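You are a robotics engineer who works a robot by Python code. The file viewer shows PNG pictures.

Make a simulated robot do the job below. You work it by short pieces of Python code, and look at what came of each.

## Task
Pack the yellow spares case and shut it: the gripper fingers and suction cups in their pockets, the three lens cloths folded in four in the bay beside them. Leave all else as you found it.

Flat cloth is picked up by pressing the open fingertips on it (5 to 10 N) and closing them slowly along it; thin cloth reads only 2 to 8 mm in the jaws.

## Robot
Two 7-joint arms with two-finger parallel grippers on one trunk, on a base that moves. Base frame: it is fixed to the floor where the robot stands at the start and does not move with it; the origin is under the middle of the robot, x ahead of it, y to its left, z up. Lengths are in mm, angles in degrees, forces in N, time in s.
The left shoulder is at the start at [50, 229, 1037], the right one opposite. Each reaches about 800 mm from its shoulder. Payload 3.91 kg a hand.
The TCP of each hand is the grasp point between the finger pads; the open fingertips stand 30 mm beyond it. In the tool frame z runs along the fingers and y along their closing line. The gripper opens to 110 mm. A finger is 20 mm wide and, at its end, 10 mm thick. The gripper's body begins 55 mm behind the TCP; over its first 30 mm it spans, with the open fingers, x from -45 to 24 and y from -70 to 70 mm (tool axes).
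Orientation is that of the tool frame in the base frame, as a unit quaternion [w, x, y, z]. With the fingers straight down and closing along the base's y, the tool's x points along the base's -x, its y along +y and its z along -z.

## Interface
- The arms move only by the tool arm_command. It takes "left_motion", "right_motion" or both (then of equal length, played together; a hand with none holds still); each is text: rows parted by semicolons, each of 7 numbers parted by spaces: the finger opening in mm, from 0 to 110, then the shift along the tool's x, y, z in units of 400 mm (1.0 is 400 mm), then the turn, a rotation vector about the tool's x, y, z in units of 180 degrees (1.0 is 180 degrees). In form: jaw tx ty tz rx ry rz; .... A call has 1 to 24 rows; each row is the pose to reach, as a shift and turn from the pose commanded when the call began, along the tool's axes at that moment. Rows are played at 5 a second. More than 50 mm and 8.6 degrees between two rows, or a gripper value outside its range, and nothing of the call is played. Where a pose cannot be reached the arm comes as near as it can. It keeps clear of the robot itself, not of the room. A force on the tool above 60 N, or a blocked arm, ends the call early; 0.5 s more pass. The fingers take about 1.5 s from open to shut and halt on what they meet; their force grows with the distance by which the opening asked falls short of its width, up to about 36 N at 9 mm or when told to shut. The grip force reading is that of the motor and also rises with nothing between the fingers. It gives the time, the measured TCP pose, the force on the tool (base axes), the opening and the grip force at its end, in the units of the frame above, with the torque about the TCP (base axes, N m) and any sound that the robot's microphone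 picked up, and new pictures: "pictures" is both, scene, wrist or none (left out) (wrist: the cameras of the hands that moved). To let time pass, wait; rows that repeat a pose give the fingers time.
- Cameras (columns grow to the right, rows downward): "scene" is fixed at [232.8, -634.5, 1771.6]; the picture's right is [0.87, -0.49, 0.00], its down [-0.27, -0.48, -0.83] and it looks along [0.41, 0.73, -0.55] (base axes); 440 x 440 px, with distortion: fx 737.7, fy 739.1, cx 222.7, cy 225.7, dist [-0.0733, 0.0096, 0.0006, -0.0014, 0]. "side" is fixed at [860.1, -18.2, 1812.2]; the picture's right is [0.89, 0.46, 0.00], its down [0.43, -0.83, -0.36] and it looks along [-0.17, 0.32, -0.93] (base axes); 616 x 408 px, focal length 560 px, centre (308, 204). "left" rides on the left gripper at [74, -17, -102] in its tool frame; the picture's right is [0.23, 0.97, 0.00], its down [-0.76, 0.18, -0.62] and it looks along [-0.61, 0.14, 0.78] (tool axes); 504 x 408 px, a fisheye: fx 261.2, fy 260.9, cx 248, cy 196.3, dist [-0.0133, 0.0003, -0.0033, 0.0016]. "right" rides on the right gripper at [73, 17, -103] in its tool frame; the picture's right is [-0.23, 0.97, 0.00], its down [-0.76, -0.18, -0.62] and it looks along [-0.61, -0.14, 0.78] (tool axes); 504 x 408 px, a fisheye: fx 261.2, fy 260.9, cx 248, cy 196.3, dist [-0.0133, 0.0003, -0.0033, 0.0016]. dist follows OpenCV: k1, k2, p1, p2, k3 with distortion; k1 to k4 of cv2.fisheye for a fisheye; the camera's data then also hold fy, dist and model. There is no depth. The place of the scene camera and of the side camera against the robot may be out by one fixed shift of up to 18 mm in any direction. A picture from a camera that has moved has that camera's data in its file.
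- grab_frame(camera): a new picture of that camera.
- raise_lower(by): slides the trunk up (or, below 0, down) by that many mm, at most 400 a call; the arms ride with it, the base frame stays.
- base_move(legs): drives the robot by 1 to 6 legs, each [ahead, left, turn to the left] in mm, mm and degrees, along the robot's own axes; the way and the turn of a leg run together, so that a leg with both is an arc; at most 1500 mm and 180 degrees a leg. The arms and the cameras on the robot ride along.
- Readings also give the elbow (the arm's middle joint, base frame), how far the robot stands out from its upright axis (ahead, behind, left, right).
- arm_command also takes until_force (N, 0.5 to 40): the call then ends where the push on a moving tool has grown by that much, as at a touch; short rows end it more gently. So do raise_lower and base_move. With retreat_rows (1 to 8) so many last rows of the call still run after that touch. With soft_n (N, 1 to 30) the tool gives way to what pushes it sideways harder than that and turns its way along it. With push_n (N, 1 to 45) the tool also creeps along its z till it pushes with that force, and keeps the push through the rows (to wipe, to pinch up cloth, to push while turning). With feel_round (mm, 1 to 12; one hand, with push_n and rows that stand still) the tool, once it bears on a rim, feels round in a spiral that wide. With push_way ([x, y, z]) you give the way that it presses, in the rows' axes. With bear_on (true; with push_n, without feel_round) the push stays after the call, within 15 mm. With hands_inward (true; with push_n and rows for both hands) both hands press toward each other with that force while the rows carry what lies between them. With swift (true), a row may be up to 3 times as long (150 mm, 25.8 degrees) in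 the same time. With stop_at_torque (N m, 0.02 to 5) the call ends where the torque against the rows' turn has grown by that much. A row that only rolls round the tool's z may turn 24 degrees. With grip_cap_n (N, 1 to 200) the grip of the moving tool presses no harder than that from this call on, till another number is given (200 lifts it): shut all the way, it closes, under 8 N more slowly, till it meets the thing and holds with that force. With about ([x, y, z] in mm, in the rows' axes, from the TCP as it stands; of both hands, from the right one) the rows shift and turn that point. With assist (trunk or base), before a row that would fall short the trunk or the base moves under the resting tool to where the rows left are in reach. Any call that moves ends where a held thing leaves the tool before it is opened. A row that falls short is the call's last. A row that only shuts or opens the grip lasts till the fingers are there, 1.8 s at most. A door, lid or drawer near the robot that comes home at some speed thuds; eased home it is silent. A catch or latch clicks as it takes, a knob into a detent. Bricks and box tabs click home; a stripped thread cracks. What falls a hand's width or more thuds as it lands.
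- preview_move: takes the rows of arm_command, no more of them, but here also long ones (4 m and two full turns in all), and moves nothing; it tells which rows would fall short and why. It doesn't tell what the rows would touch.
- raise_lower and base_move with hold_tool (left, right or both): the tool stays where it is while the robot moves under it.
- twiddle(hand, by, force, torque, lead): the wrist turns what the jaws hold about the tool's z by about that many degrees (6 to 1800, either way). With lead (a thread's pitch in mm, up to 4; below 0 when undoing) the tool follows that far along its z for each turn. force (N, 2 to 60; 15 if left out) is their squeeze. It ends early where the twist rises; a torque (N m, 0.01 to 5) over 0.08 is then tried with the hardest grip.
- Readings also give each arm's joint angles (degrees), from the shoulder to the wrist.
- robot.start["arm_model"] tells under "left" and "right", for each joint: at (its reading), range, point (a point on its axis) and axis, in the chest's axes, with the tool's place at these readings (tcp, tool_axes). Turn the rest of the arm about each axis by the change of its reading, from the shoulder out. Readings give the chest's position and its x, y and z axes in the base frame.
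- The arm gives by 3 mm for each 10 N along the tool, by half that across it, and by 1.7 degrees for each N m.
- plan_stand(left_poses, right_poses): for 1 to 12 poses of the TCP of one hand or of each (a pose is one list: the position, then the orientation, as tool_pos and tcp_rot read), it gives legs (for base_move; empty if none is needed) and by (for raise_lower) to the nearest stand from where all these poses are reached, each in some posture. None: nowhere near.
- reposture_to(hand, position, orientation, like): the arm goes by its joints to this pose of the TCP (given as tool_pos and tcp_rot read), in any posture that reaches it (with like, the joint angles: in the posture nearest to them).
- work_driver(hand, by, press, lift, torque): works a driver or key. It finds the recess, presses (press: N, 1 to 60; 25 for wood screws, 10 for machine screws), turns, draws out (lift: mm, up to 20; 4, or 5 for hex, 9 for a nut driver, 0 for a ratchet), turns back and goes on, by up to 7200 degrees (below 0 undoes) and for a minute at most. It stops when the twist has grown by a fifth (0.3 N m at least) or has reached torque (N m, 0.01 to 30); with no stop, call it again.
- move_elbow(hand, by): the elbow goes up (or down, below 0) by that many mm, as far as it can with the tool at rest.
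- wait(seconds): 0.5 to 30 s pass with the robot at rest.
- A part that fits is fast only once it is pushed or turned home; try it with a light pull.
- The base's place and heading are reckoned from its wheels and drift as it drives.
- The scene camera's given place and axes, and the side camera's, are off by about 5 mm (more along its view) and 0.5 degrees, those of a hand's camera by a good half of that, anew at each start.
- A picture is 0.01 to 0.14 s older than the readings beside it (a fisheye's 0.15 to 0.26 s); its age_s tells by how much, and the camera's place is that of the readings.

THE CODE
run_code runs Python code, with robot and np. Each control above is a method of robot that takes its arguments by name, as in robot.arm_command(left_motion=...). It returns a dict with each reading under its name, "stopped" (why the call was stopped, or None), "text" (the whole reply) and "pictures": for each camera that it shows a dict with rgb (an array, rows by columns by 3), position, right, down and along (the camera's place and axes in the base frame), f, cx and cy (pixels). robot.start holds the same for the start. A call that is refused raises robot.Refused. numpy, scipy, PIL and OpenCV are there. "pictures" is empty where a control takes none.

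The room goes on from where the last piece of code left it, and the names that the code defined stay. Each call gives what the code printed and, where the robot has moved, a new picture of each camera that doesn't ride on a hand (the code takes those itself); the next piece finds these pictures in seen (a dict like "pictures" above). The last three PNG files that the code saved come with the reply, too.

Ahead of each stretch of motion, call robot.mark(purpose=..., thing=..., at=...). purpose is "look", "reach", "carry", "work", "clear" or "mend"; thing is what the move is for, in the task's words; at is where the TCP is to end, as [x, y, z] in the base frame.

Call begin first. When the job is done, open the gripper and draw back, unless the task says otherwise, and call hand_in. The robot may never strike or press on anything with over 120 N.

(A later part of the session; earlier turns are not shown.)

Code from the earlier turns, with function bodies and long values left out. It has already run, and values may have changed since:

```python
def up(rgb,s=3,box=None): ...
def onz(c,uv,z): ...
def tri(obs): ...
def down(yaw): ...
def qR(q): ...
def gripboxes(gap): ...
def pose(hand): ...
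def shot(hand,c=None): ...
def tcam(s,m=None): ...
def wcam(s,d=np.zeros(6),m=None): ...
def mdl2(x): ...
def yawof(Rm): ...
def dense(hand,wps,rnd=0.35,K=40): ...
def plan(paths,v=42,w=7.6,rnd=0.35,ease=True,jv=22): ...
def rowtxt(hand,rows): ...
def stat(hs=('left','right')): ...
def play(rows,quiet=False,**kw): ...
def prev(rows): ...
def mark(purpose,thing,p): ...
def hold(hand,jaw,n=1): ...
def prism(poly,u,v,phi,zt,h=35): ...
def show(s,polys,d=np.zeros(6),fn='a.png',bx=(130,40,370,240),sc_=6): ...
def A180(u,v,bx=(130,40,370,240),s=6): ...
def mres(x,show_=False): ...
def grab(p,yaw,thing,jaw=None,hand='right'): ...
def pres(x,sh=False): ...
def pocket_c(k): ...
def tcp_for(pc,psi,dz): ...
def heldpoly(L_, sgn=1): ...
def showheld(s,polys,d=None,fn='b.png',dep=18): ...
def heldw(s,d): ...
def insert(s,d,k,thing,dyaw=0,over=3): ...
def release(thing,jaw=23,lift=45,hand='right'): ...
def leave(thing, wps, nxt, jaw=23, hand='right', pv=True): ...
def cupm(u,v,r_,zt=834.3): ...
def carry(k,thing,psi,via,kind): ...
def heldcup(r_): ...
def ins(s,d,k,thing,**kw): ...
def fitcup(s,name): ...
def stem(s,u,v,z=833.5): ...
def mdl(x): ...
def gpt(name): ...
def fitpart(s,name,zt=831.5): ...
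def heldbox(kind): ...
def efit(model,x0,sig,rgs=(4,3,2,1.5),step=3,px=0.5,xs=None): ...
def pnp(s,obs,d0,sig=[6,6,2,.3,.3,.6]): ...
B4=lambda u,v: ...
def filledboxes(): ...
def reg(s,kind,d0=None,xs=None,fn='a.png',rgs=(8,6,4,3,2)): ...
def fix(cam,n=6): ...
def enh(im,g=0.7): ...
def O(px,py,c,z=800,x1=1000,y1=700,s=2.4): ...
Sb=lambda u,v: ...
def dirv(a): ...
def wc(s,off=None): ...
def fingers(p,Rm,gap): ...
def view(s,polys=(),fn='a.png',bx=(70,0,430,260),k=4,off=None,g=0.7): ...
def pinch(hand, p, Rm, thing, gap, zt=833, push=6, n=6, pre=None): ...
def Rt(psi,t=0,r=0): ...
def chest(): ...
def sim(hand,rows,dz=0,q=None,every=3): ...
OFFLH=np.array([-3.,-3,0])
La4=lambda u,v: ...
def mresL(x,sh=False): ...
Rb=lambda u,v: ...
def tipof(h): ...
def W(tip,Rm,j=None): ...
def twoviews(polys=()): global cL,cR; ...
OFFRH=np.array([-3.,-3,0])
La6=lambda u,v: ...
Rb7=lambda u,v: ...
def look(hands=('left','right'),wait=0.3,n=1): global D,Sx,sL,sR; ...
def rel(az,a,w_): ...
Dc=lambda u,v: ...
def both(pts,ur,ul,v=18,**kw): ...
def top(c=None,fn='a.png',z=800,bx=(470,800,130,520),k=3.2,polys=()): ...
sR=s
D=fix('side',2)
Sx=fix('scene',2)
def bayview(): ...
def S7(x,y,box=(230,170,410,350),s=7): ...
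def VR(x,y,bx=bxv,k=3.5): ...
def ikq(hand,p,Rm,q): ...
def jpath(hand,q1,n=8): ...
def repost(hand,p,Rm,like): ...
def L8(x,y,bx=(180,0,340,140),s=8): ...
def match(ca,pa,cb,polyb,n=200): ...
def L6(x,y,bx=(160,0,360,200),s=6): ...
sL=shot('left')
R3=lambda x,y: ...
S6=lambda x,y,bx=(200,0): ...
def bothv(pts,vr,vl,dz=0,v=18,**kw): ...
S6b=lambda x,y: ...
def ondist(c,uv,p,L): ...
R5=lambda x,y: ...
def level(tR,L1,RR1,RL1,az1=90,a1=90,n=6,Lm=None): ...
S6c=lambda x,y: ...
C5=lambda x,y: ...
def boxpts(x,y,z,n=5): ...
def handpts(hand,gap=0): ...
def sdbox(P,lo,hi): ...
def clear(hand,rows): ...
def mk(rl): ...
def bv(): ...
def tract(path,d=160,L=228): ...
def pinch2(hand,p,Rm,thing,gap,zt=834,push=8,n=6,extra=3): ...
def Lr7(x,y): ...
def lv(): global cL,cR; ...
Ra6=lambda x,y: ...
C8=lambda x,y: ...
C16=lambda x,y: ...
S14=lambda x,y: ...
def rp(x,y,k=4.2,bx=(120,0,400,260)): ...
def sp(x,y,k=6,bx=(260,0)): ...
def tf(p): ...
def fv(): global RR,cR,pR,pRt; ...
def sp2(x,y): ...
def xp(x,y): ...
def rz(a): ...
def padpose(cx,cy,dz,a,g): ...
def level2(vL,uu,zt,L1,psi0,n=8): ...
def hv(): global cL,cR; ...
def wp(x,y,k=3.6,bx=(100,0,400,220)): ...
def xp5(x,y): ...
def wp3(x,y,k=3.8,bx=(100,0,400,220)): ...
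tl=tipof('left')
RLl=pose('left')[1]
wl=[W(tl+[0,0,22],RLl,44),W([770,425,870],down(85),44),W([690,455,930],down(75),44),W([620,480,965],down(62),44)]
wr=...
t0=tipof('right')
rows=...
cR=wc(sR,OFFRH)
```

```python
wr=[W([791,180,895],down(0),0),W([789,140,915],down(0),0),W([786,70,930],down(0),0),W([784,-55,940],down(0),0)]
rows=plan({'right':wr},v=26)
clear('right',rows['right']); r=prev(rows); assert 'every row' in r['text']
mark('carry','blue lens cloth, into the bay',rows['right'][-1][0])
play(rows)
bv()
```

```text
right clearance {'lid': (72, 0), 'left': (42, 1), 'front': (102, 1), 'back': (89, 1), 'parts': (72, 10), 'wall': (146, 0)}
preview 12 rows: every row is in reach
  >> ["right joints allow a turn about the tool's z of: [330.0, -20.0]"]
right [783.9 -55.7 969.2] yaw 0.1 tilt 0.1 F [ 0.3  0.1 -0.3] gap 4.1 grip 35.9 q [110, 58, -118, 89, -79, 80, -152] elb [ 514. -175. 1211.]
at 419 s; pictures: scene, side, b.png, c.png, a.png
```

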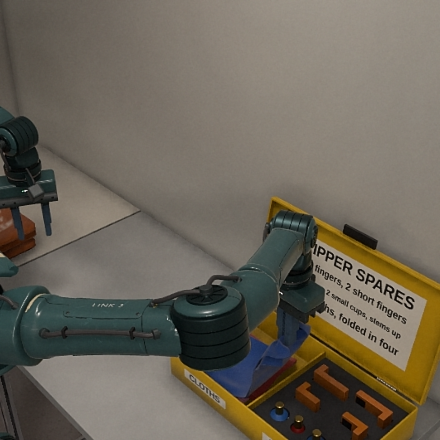

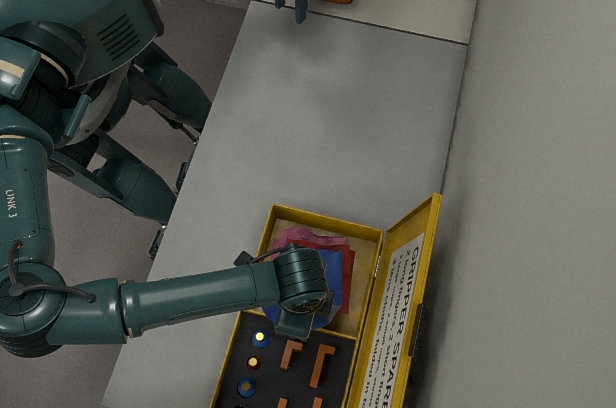

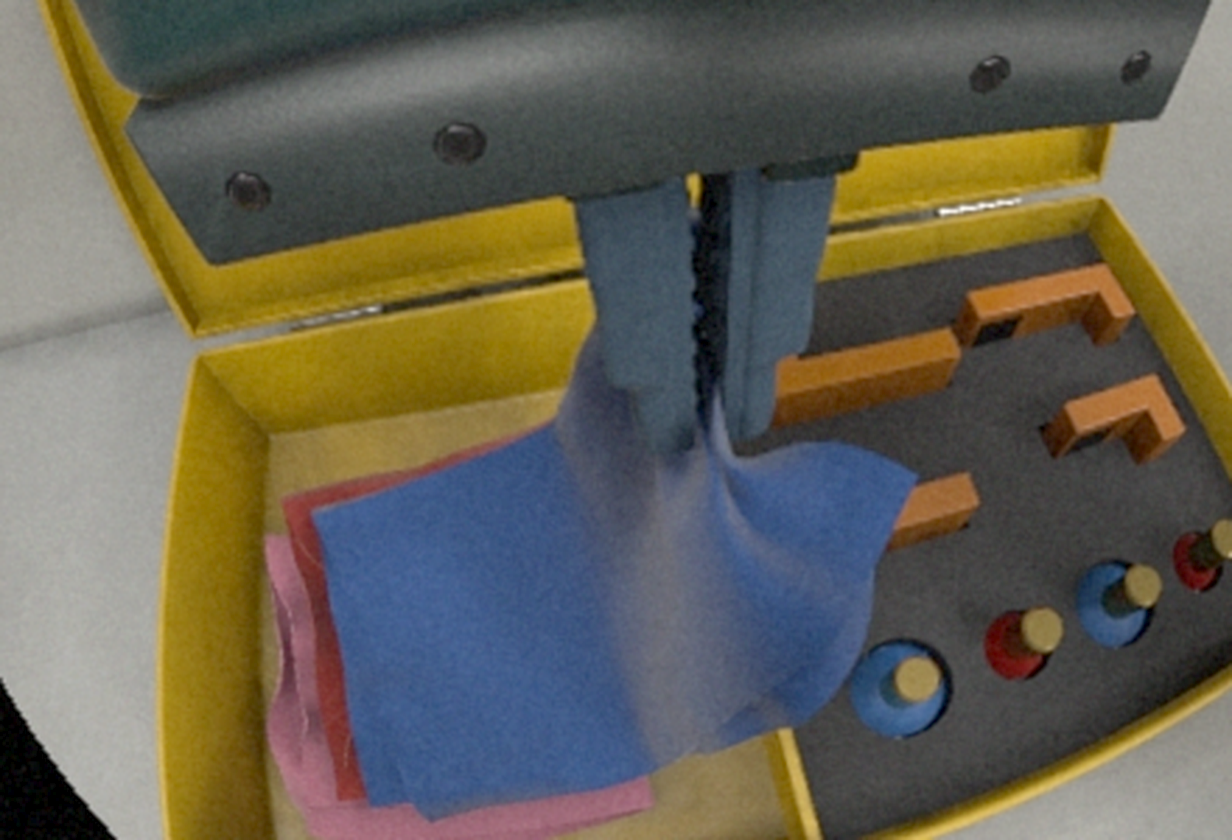

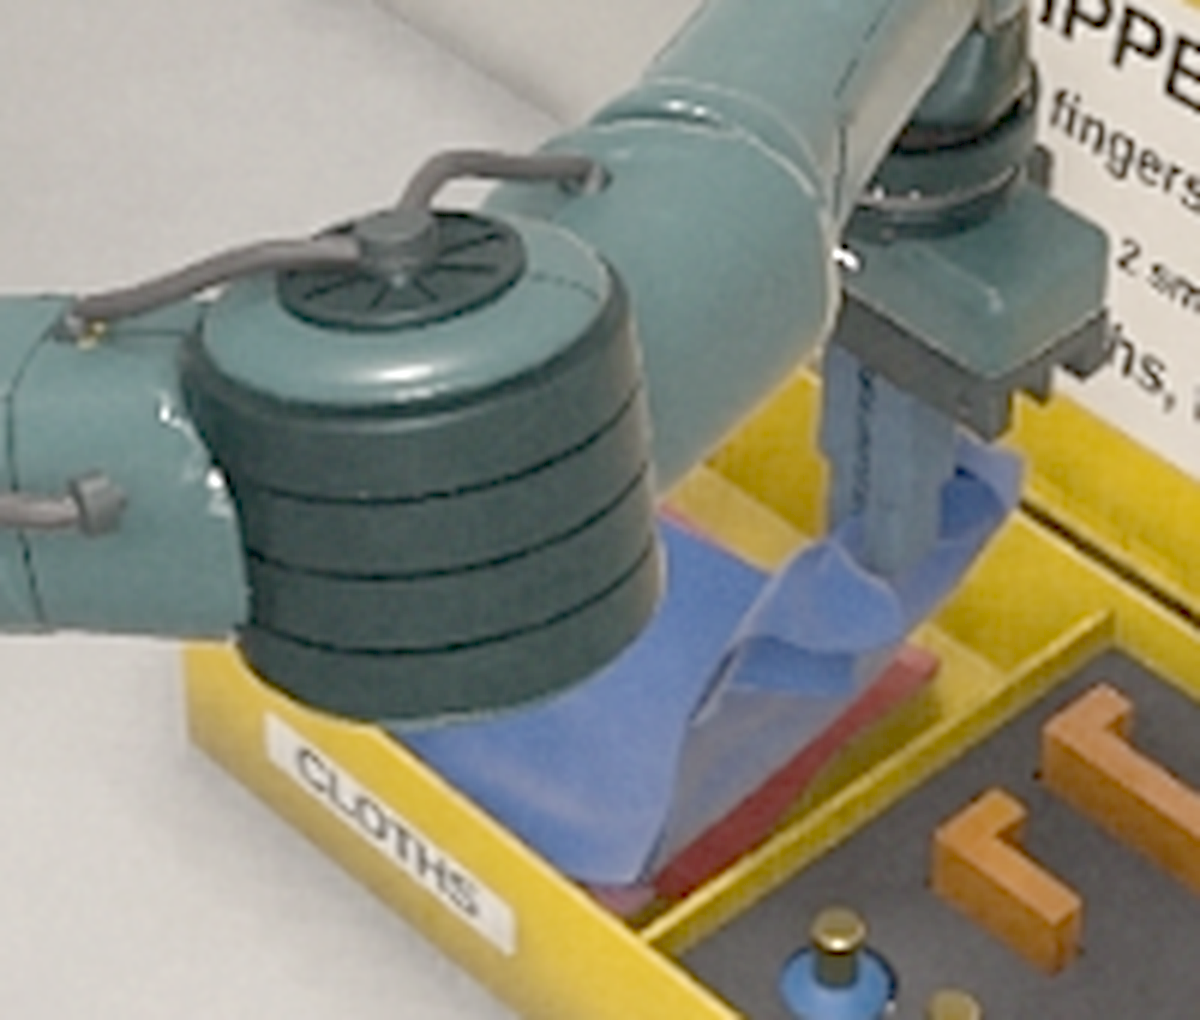

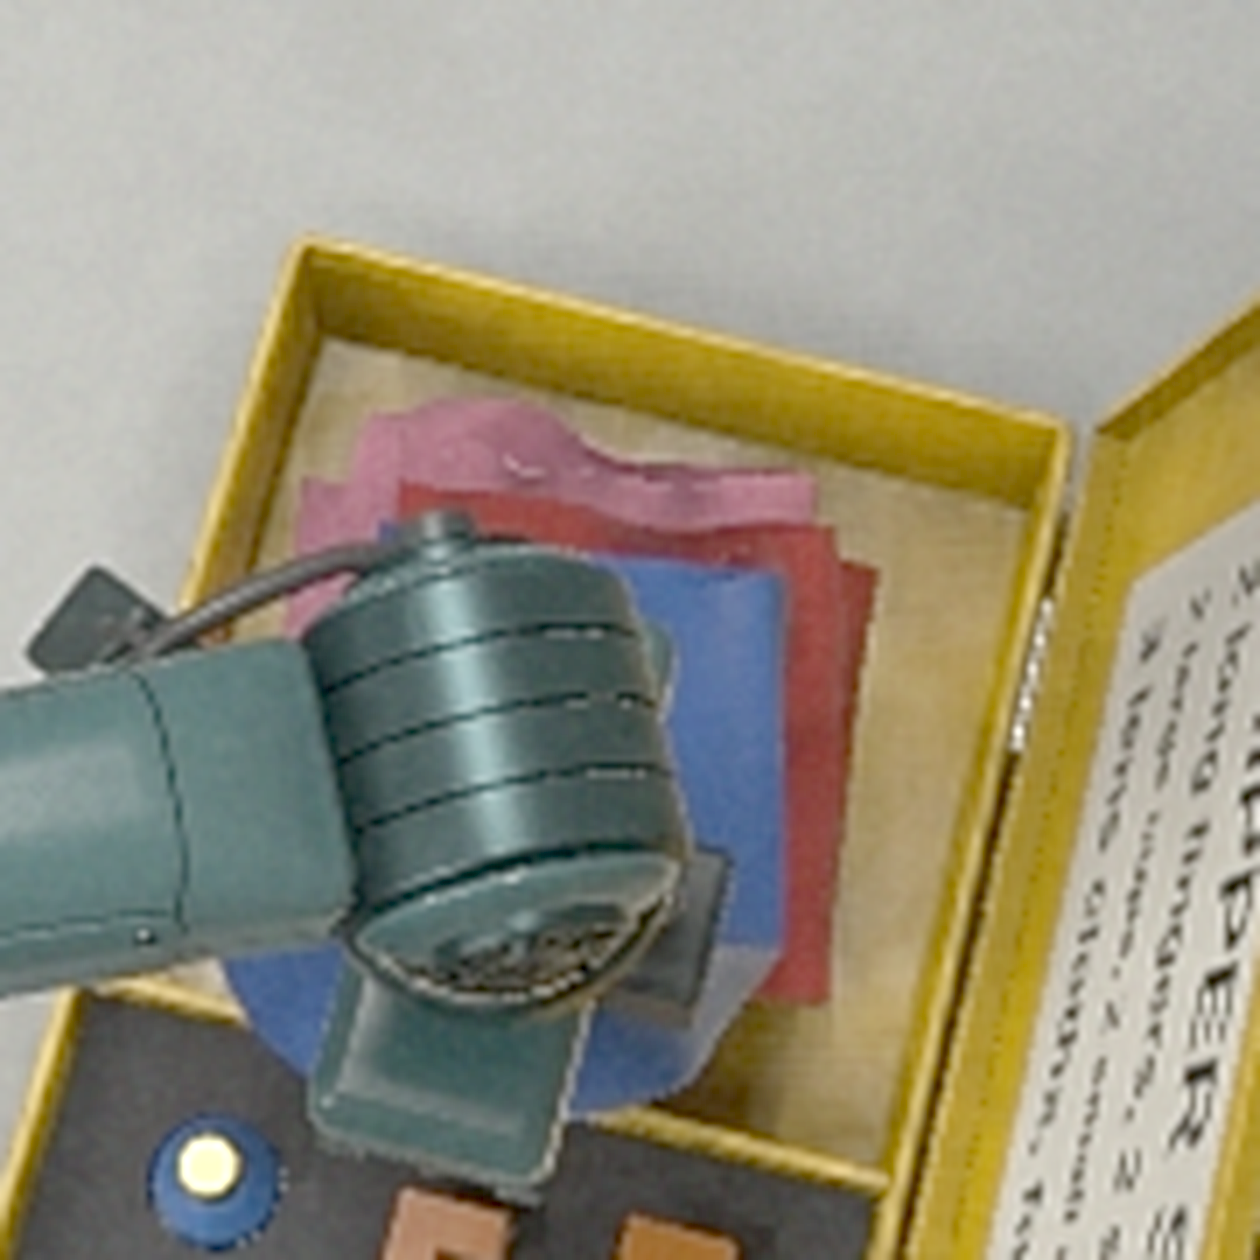

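```python
cR=wc(sR,OFFRH)
def wb(x,y): return (500-x/2.8-0.5,300-y/2.8-0.5)
def sb(x,y): return (230+x/7-0.5,170+y/7-0.5)
def xb(x,y): return (140+x/6-0.5,250+y/6-0.5)
print('tube tail',tri([(cR,wb(312,512)),(D,sb(785,575))]))
print('hem tail',tri([(cR,wb(370,807)),(D,sb(378,525))]))
print('tube kink',tri([(cR,wb(555,425)),(D,sb(780,950))]))
print('tube kink',tri([(cR,wb(555,425)),(Sx,xb(772,575))]))
print('top corner held',tri([(cR,wb(917,477)),(Sx,xb(895,655))]))
for p in [(432,820),(560,800),(660,765)]: print([onz(cR,wb(*p),z).round() for z in(815,825)])
top(cR,'a.png',z=822,bx=(670,890,-100,130),k=4.6)
```

```text
tube tail (array([820.13534164,  79.25679209, 837.59089453]), [[0.2, -0.1], [0.0, 0.1]])
hem tail (array([712.56745603,  70.47304232, 821.96779616]), [[0.0, -0.0], [0.0, 0.0]])
tube kink (array([841.05295911, -16.40234346, 836.8233356 ]), [[0.9, 0.1], [-0.2, 0.5]])
tube kink (array([790.41045666, -22.23800734, 904.65922968]), [[1.8, -15.4], [5.1, -3.6]])
top corner held (array([752.5328501 , -94.38475479, 940.78274385]), [[0.4, -3.1], [0.9, -0.6]])
[array([707.,  51., 815.]), array([707.,  47., 825.])]
[array([711.,   5., 815.]), array([711.,   3., 825.])]
[array([717., -29., 815.]), array([717., -30., 825.])]
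at 419 s; pictures: a.png
```

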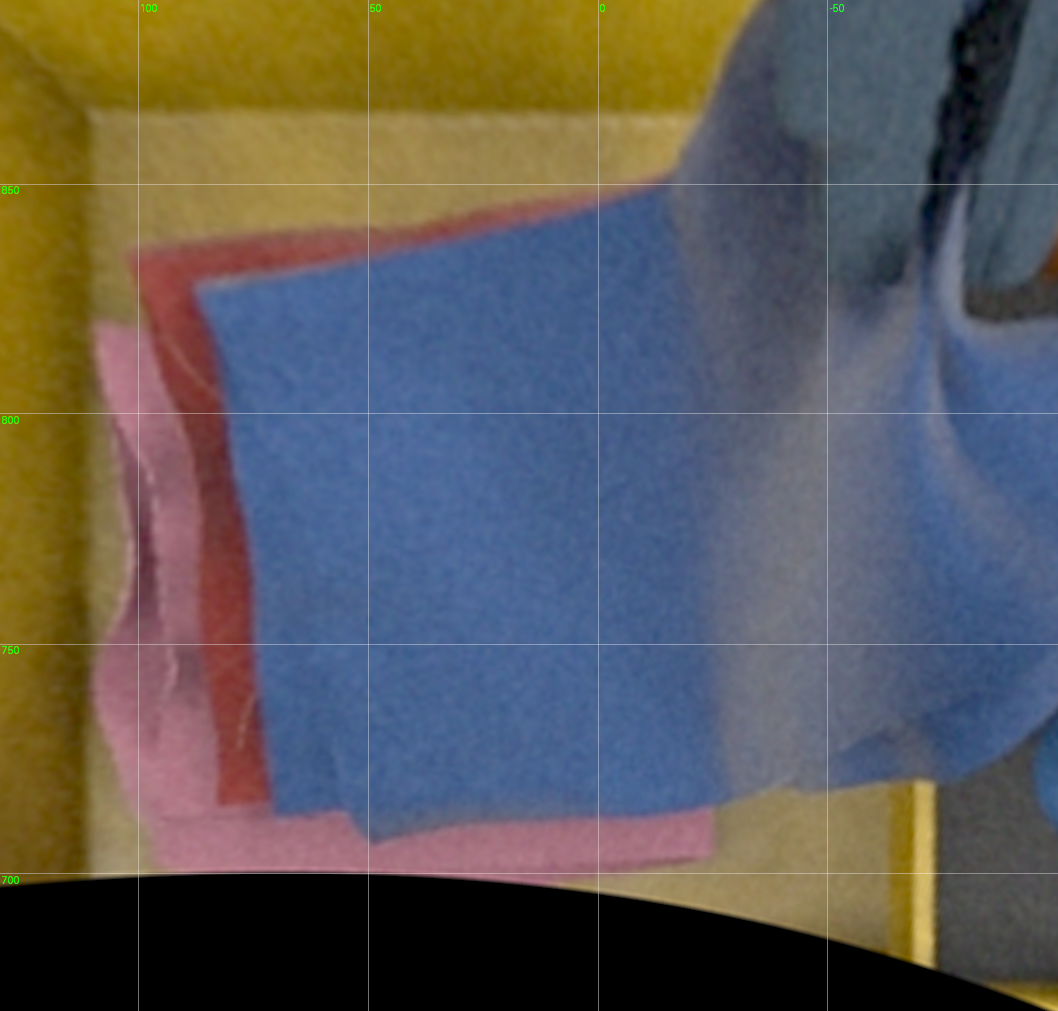

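```python
wr=[W([783,-53,918],Rt(1,0,0),0),W([780,-20,905],Rt(2,0,6),0),W([776,14,881],Rt(4,0,14),0),W([774,34,859],Rt(5,0,20),0),W([773,41,848],Rt(5,0,23),0)]
rows=plan({'right':wr},v=20)
clear('right',rows['right']); r=prev(rows); assert 'every row' in r['text']
mark('work','blue lens cloth, second fold in the bay',rows['right'][-1][0])
play(rows)
bv()
```

```text
right clearance {'lid': (83, 8), 'left': (36, 8), 'front': (65, 8), 'back': (78, 8), 'parts': (46, 2), 'wall': (153, 0)}
preview 9 rows: every row is in reach
  >> ["right joints allow a turn about the tool's z of: [300.0, -50.0]"]
right [772.2  53.8 875.3] yaw 4.8 tilt 23.0 F [-0.1  0.2 -0.3] gap 3.8 grip 35.6 q [101, 34, -126, 96, -97, 78, -122] elb [ 605.  -80. 1199.]
at 421 s; pictures: scene, side, b.png, c.png, a.png
```

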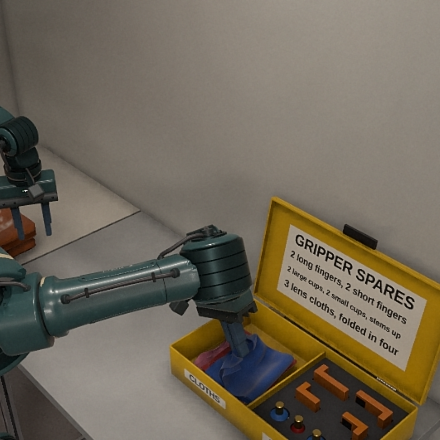

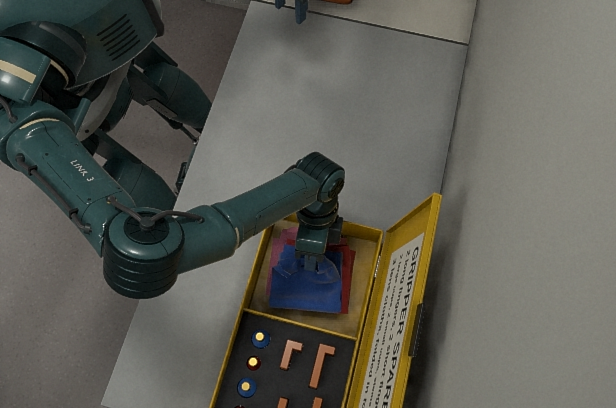

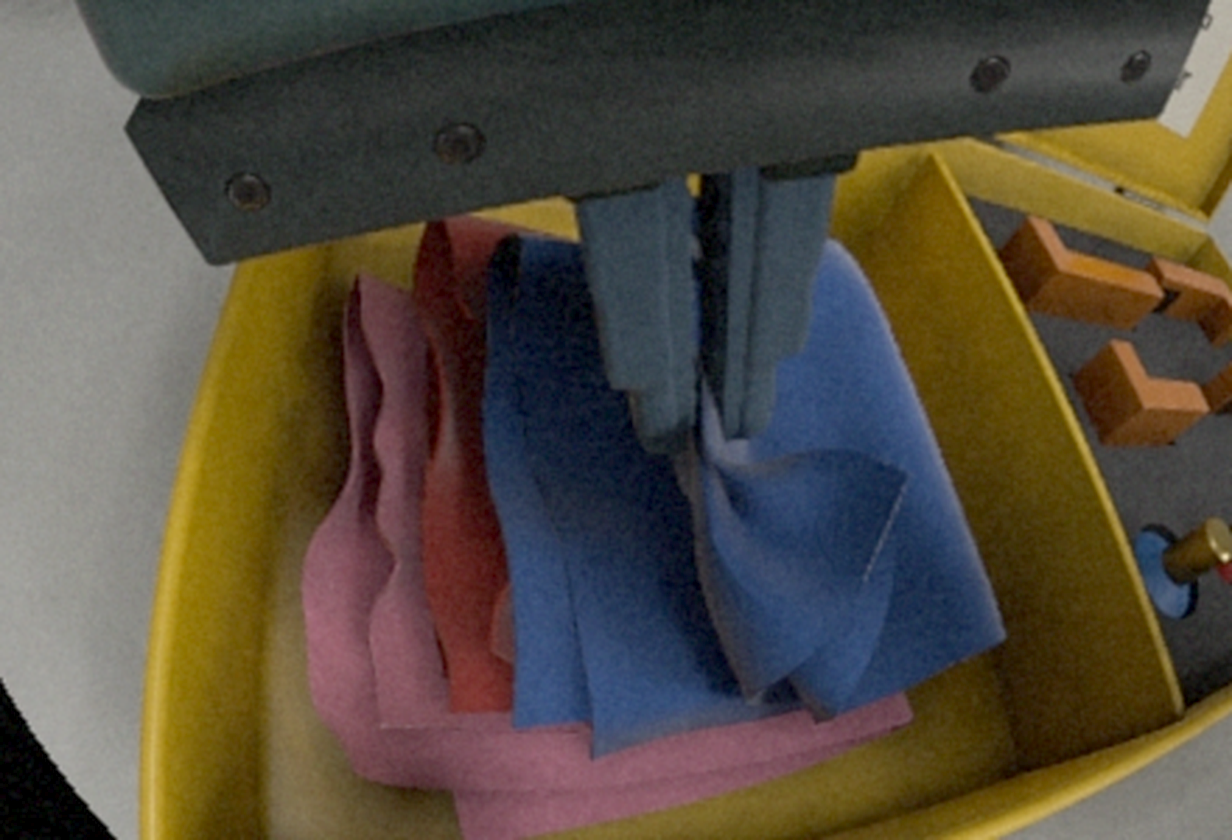

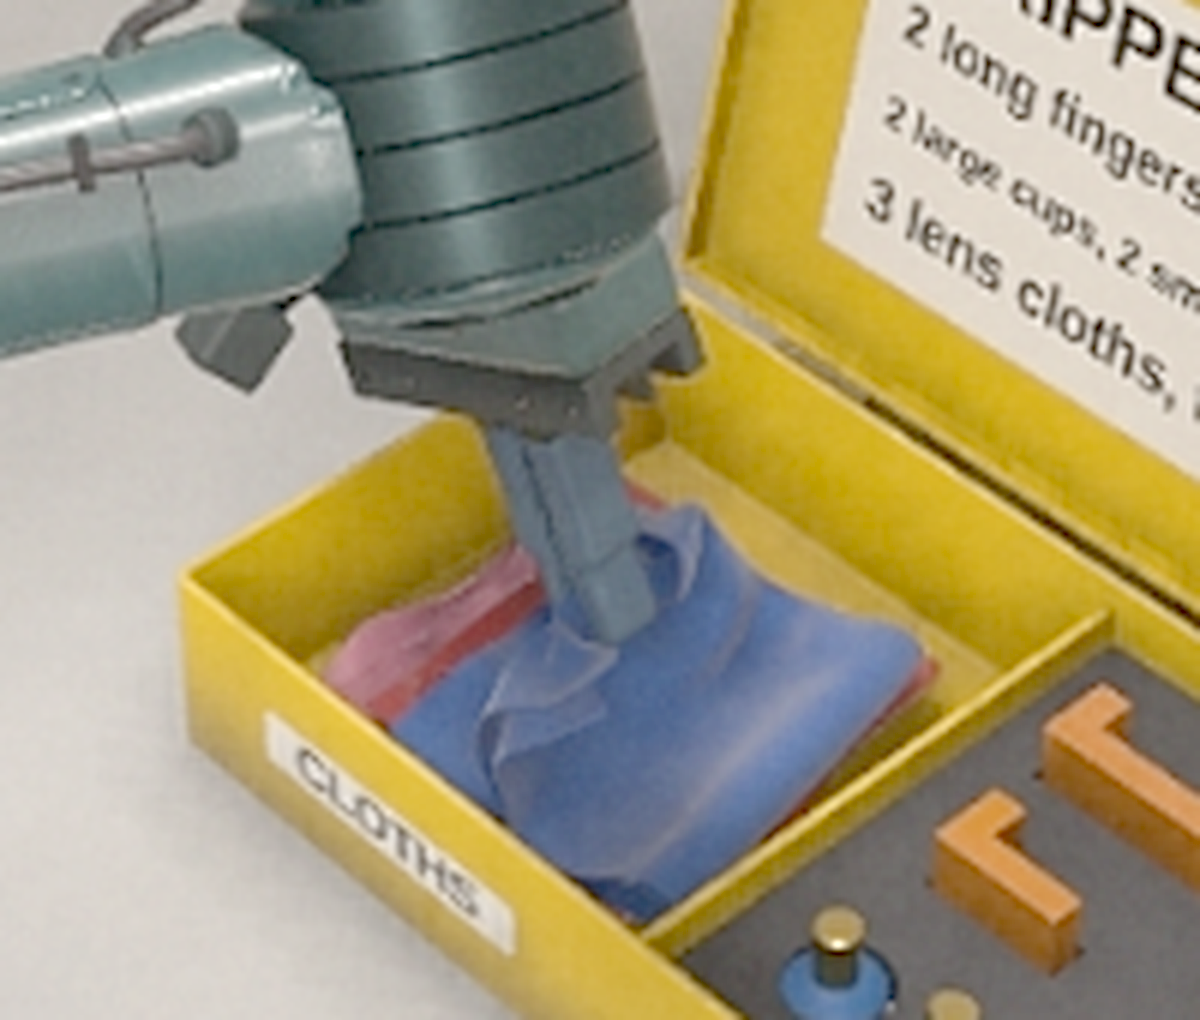

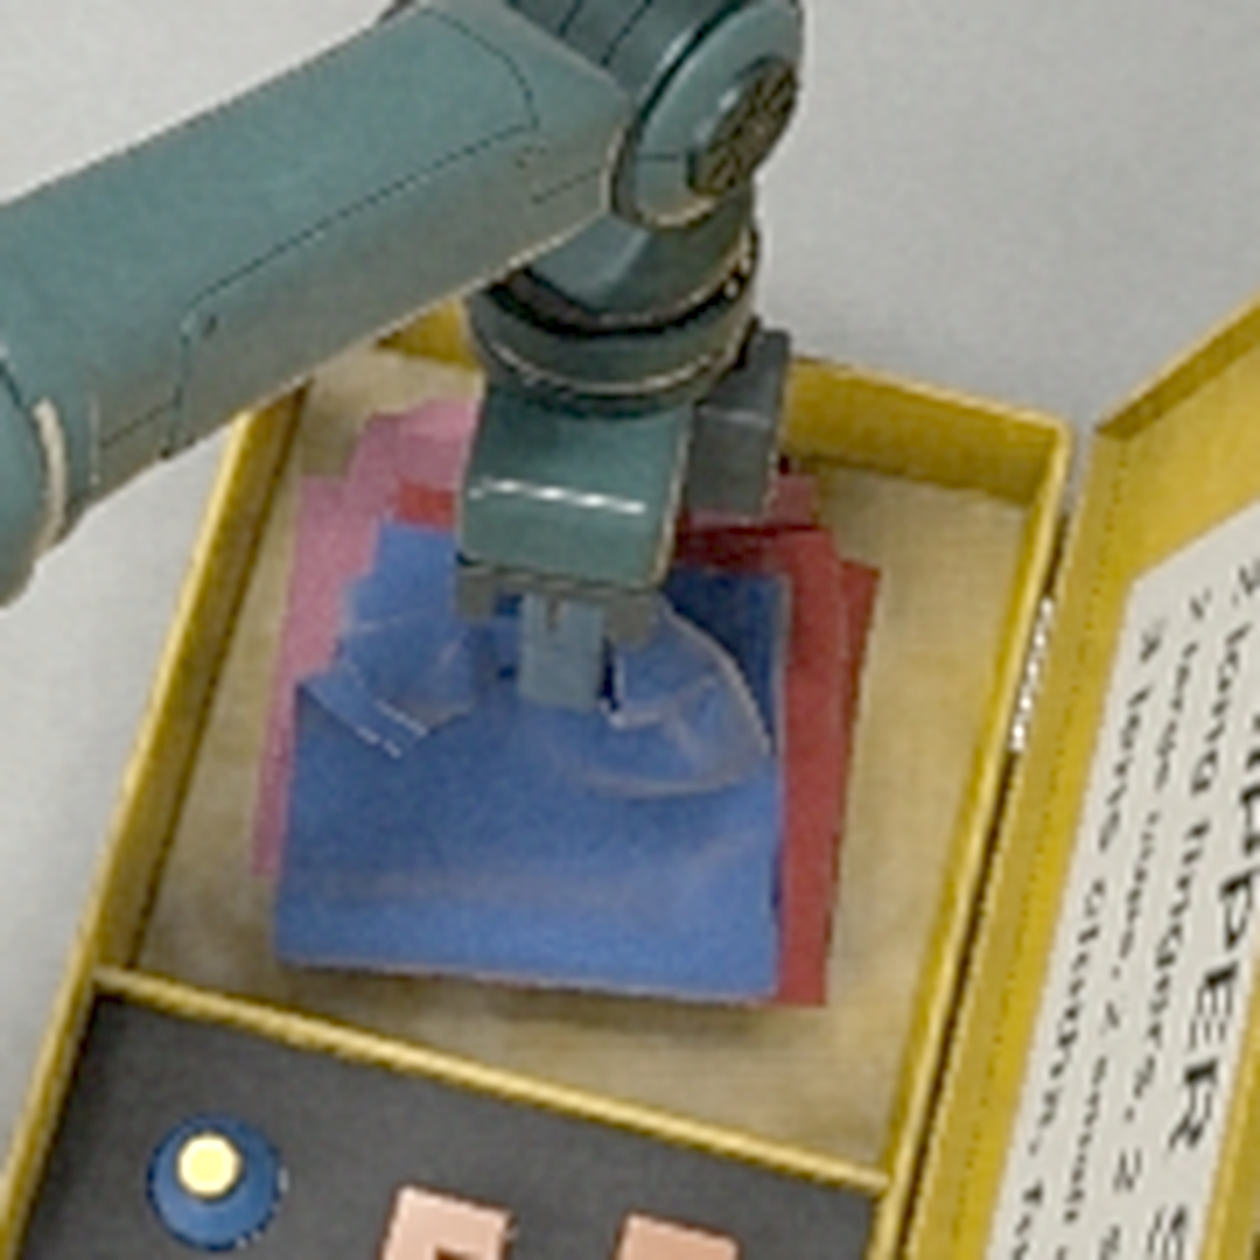

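```python
wr=[W([773,44,848],Rt(5,0,23),12),W([773,50,848],Rt(5,0,22),22),W([772,58,846],Rt(5,0,18),24),W([771,68,844],Rt(5,0,12),24),W([770,78,843],Rt(5,0,6),24),W([769,87,843],Rt(5,0,0),24),W([769,91,849],Rt(5,0,0),24),W([768,92,872],Rt(4,0,0),24),W([766,92,905],Rt(3,0,0),24),W([764,92,925],Rt(2,0,0),24)]
rows={'right':wr}
clear('right',rows['right']); r=prev(rows); assert 'every row' in r['text']
mark('clear','blue lens cloth, smooth and let go',rows['right'][-1][0])
play(rows)
bv()
```

```text
right clearance {'lid': (80, 5), 'left': (5, 6), 'front': (65, 0), 'back': (78, 0), 'parts': (86, 0), 'wall': (163, 1)}
preview 10 rows: every row is in reach
  >> ["right joints allow a turn about the tool's z of: [310.0, -40.0]"]
right [764.5  91.8 955.8] yaw 1.9 tilt 0.2 F [-0.1  0.3 -0.4] gap 23.8 grip 0.1 q [106, 44, -114, 100, -80, 76, -130] elb [ 569. -125. 1216.]
at 424 s; pictures: scene, side, b.png, c.png, a.png
```

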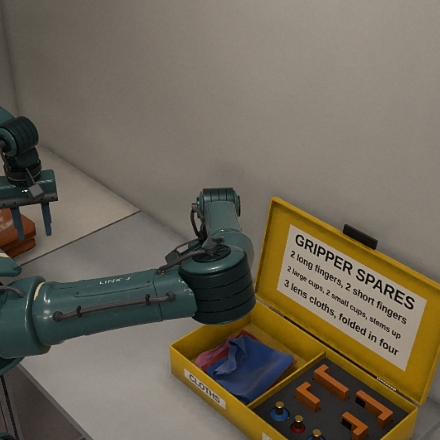

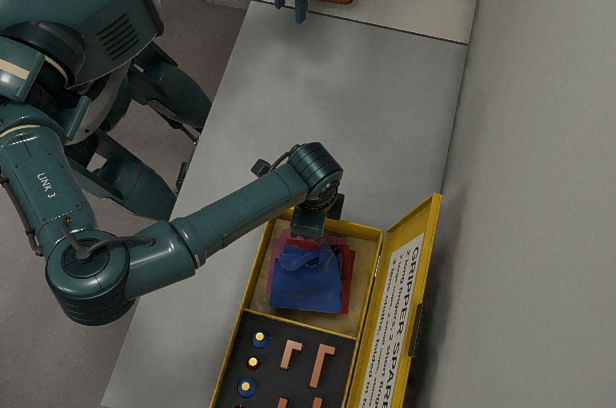

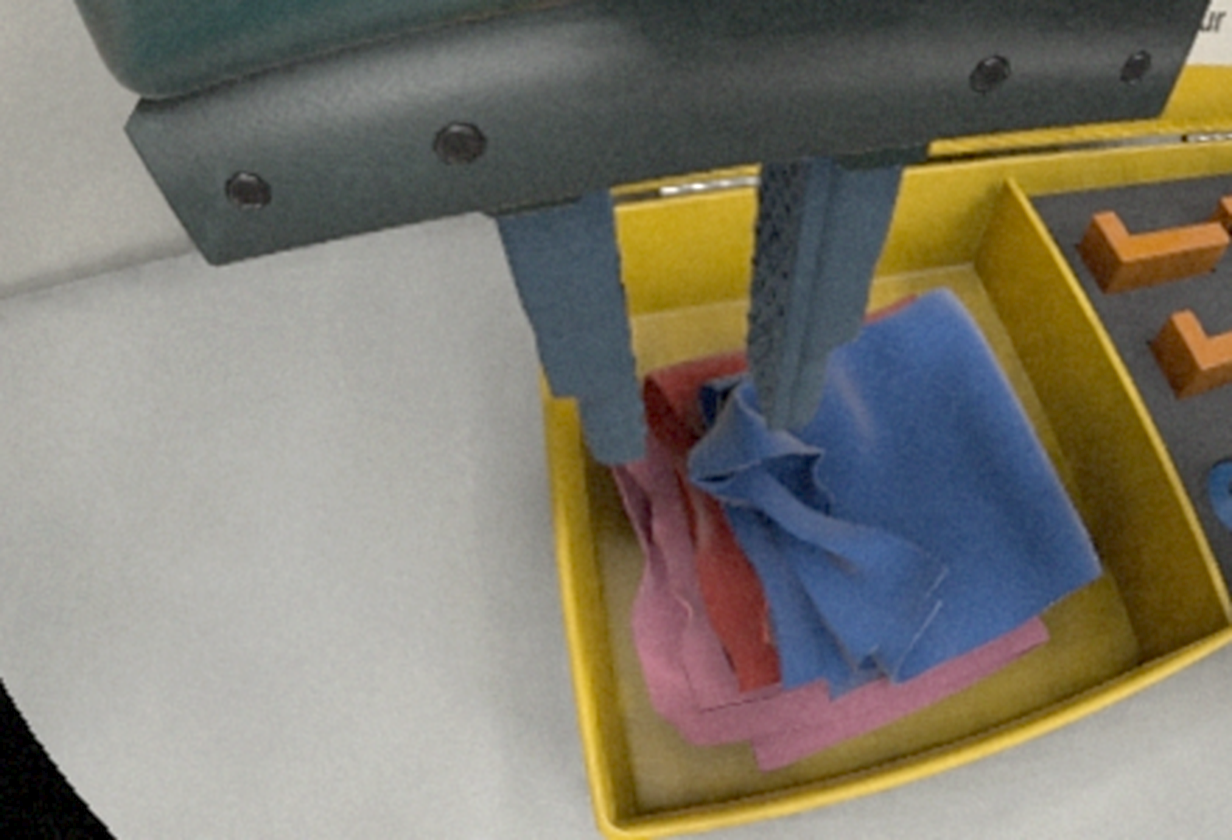

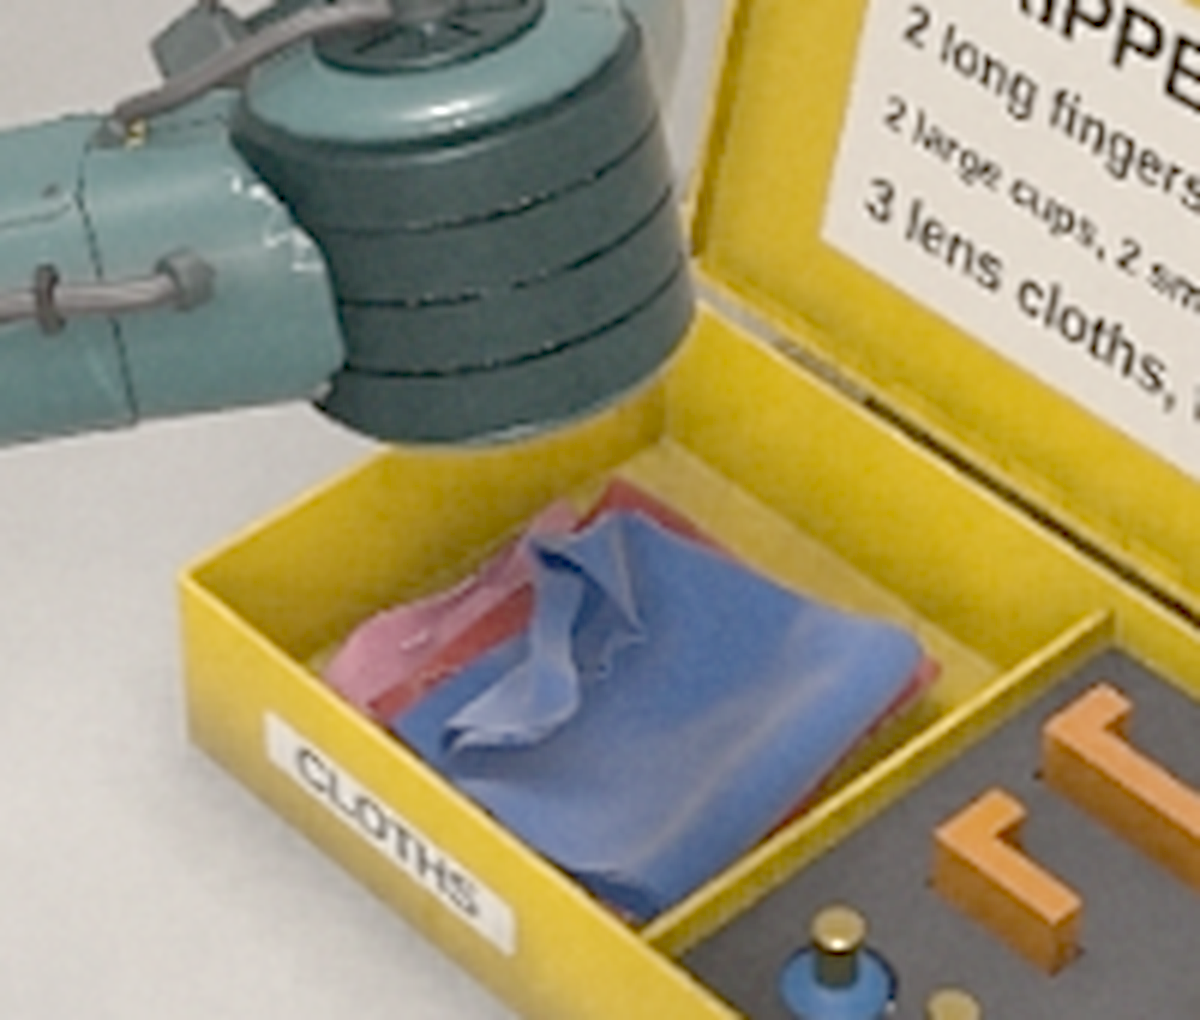

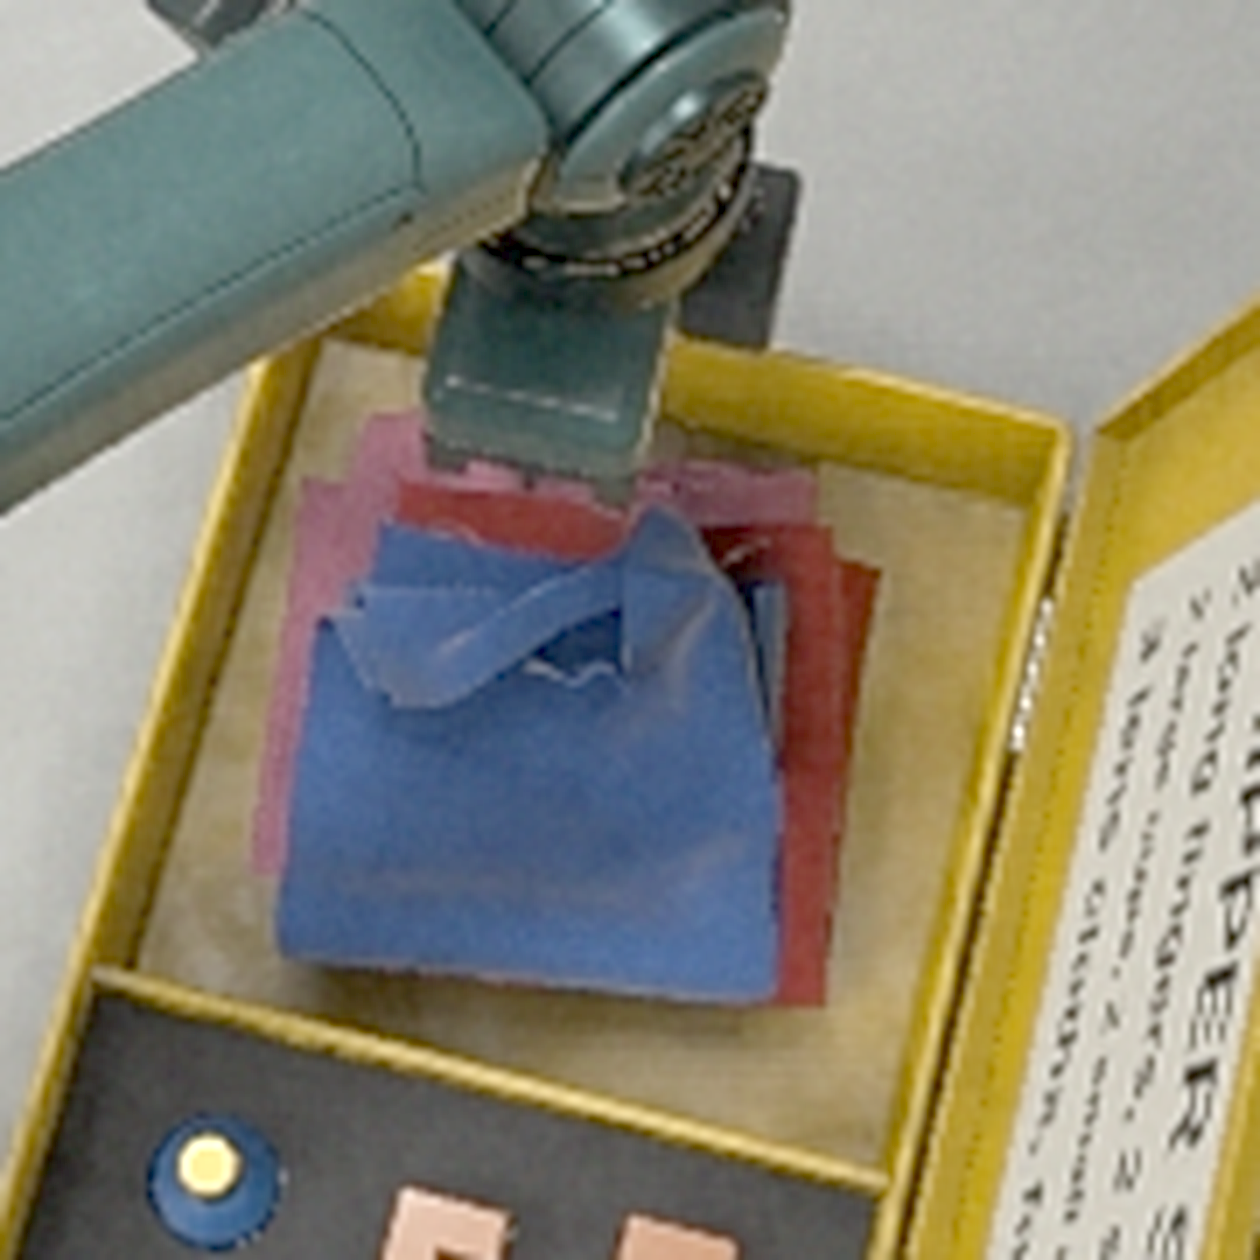

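```python
look(wait=0,n=6); cR=wc(sR,OFFRH)
view(sR,fn='b.png',off=OFFRH,bx=(130,30,280,180),k=8,g=0.55)
enh(up(Sx['rgb'],14,(200,320,290,400)),0.55).save('c.png'); enh(up(D['rgb'],14,(265,230,355,320)),0.55).save('a.png')
```

```text
at 424 s; pictures: b.png, c.png, a.png
```

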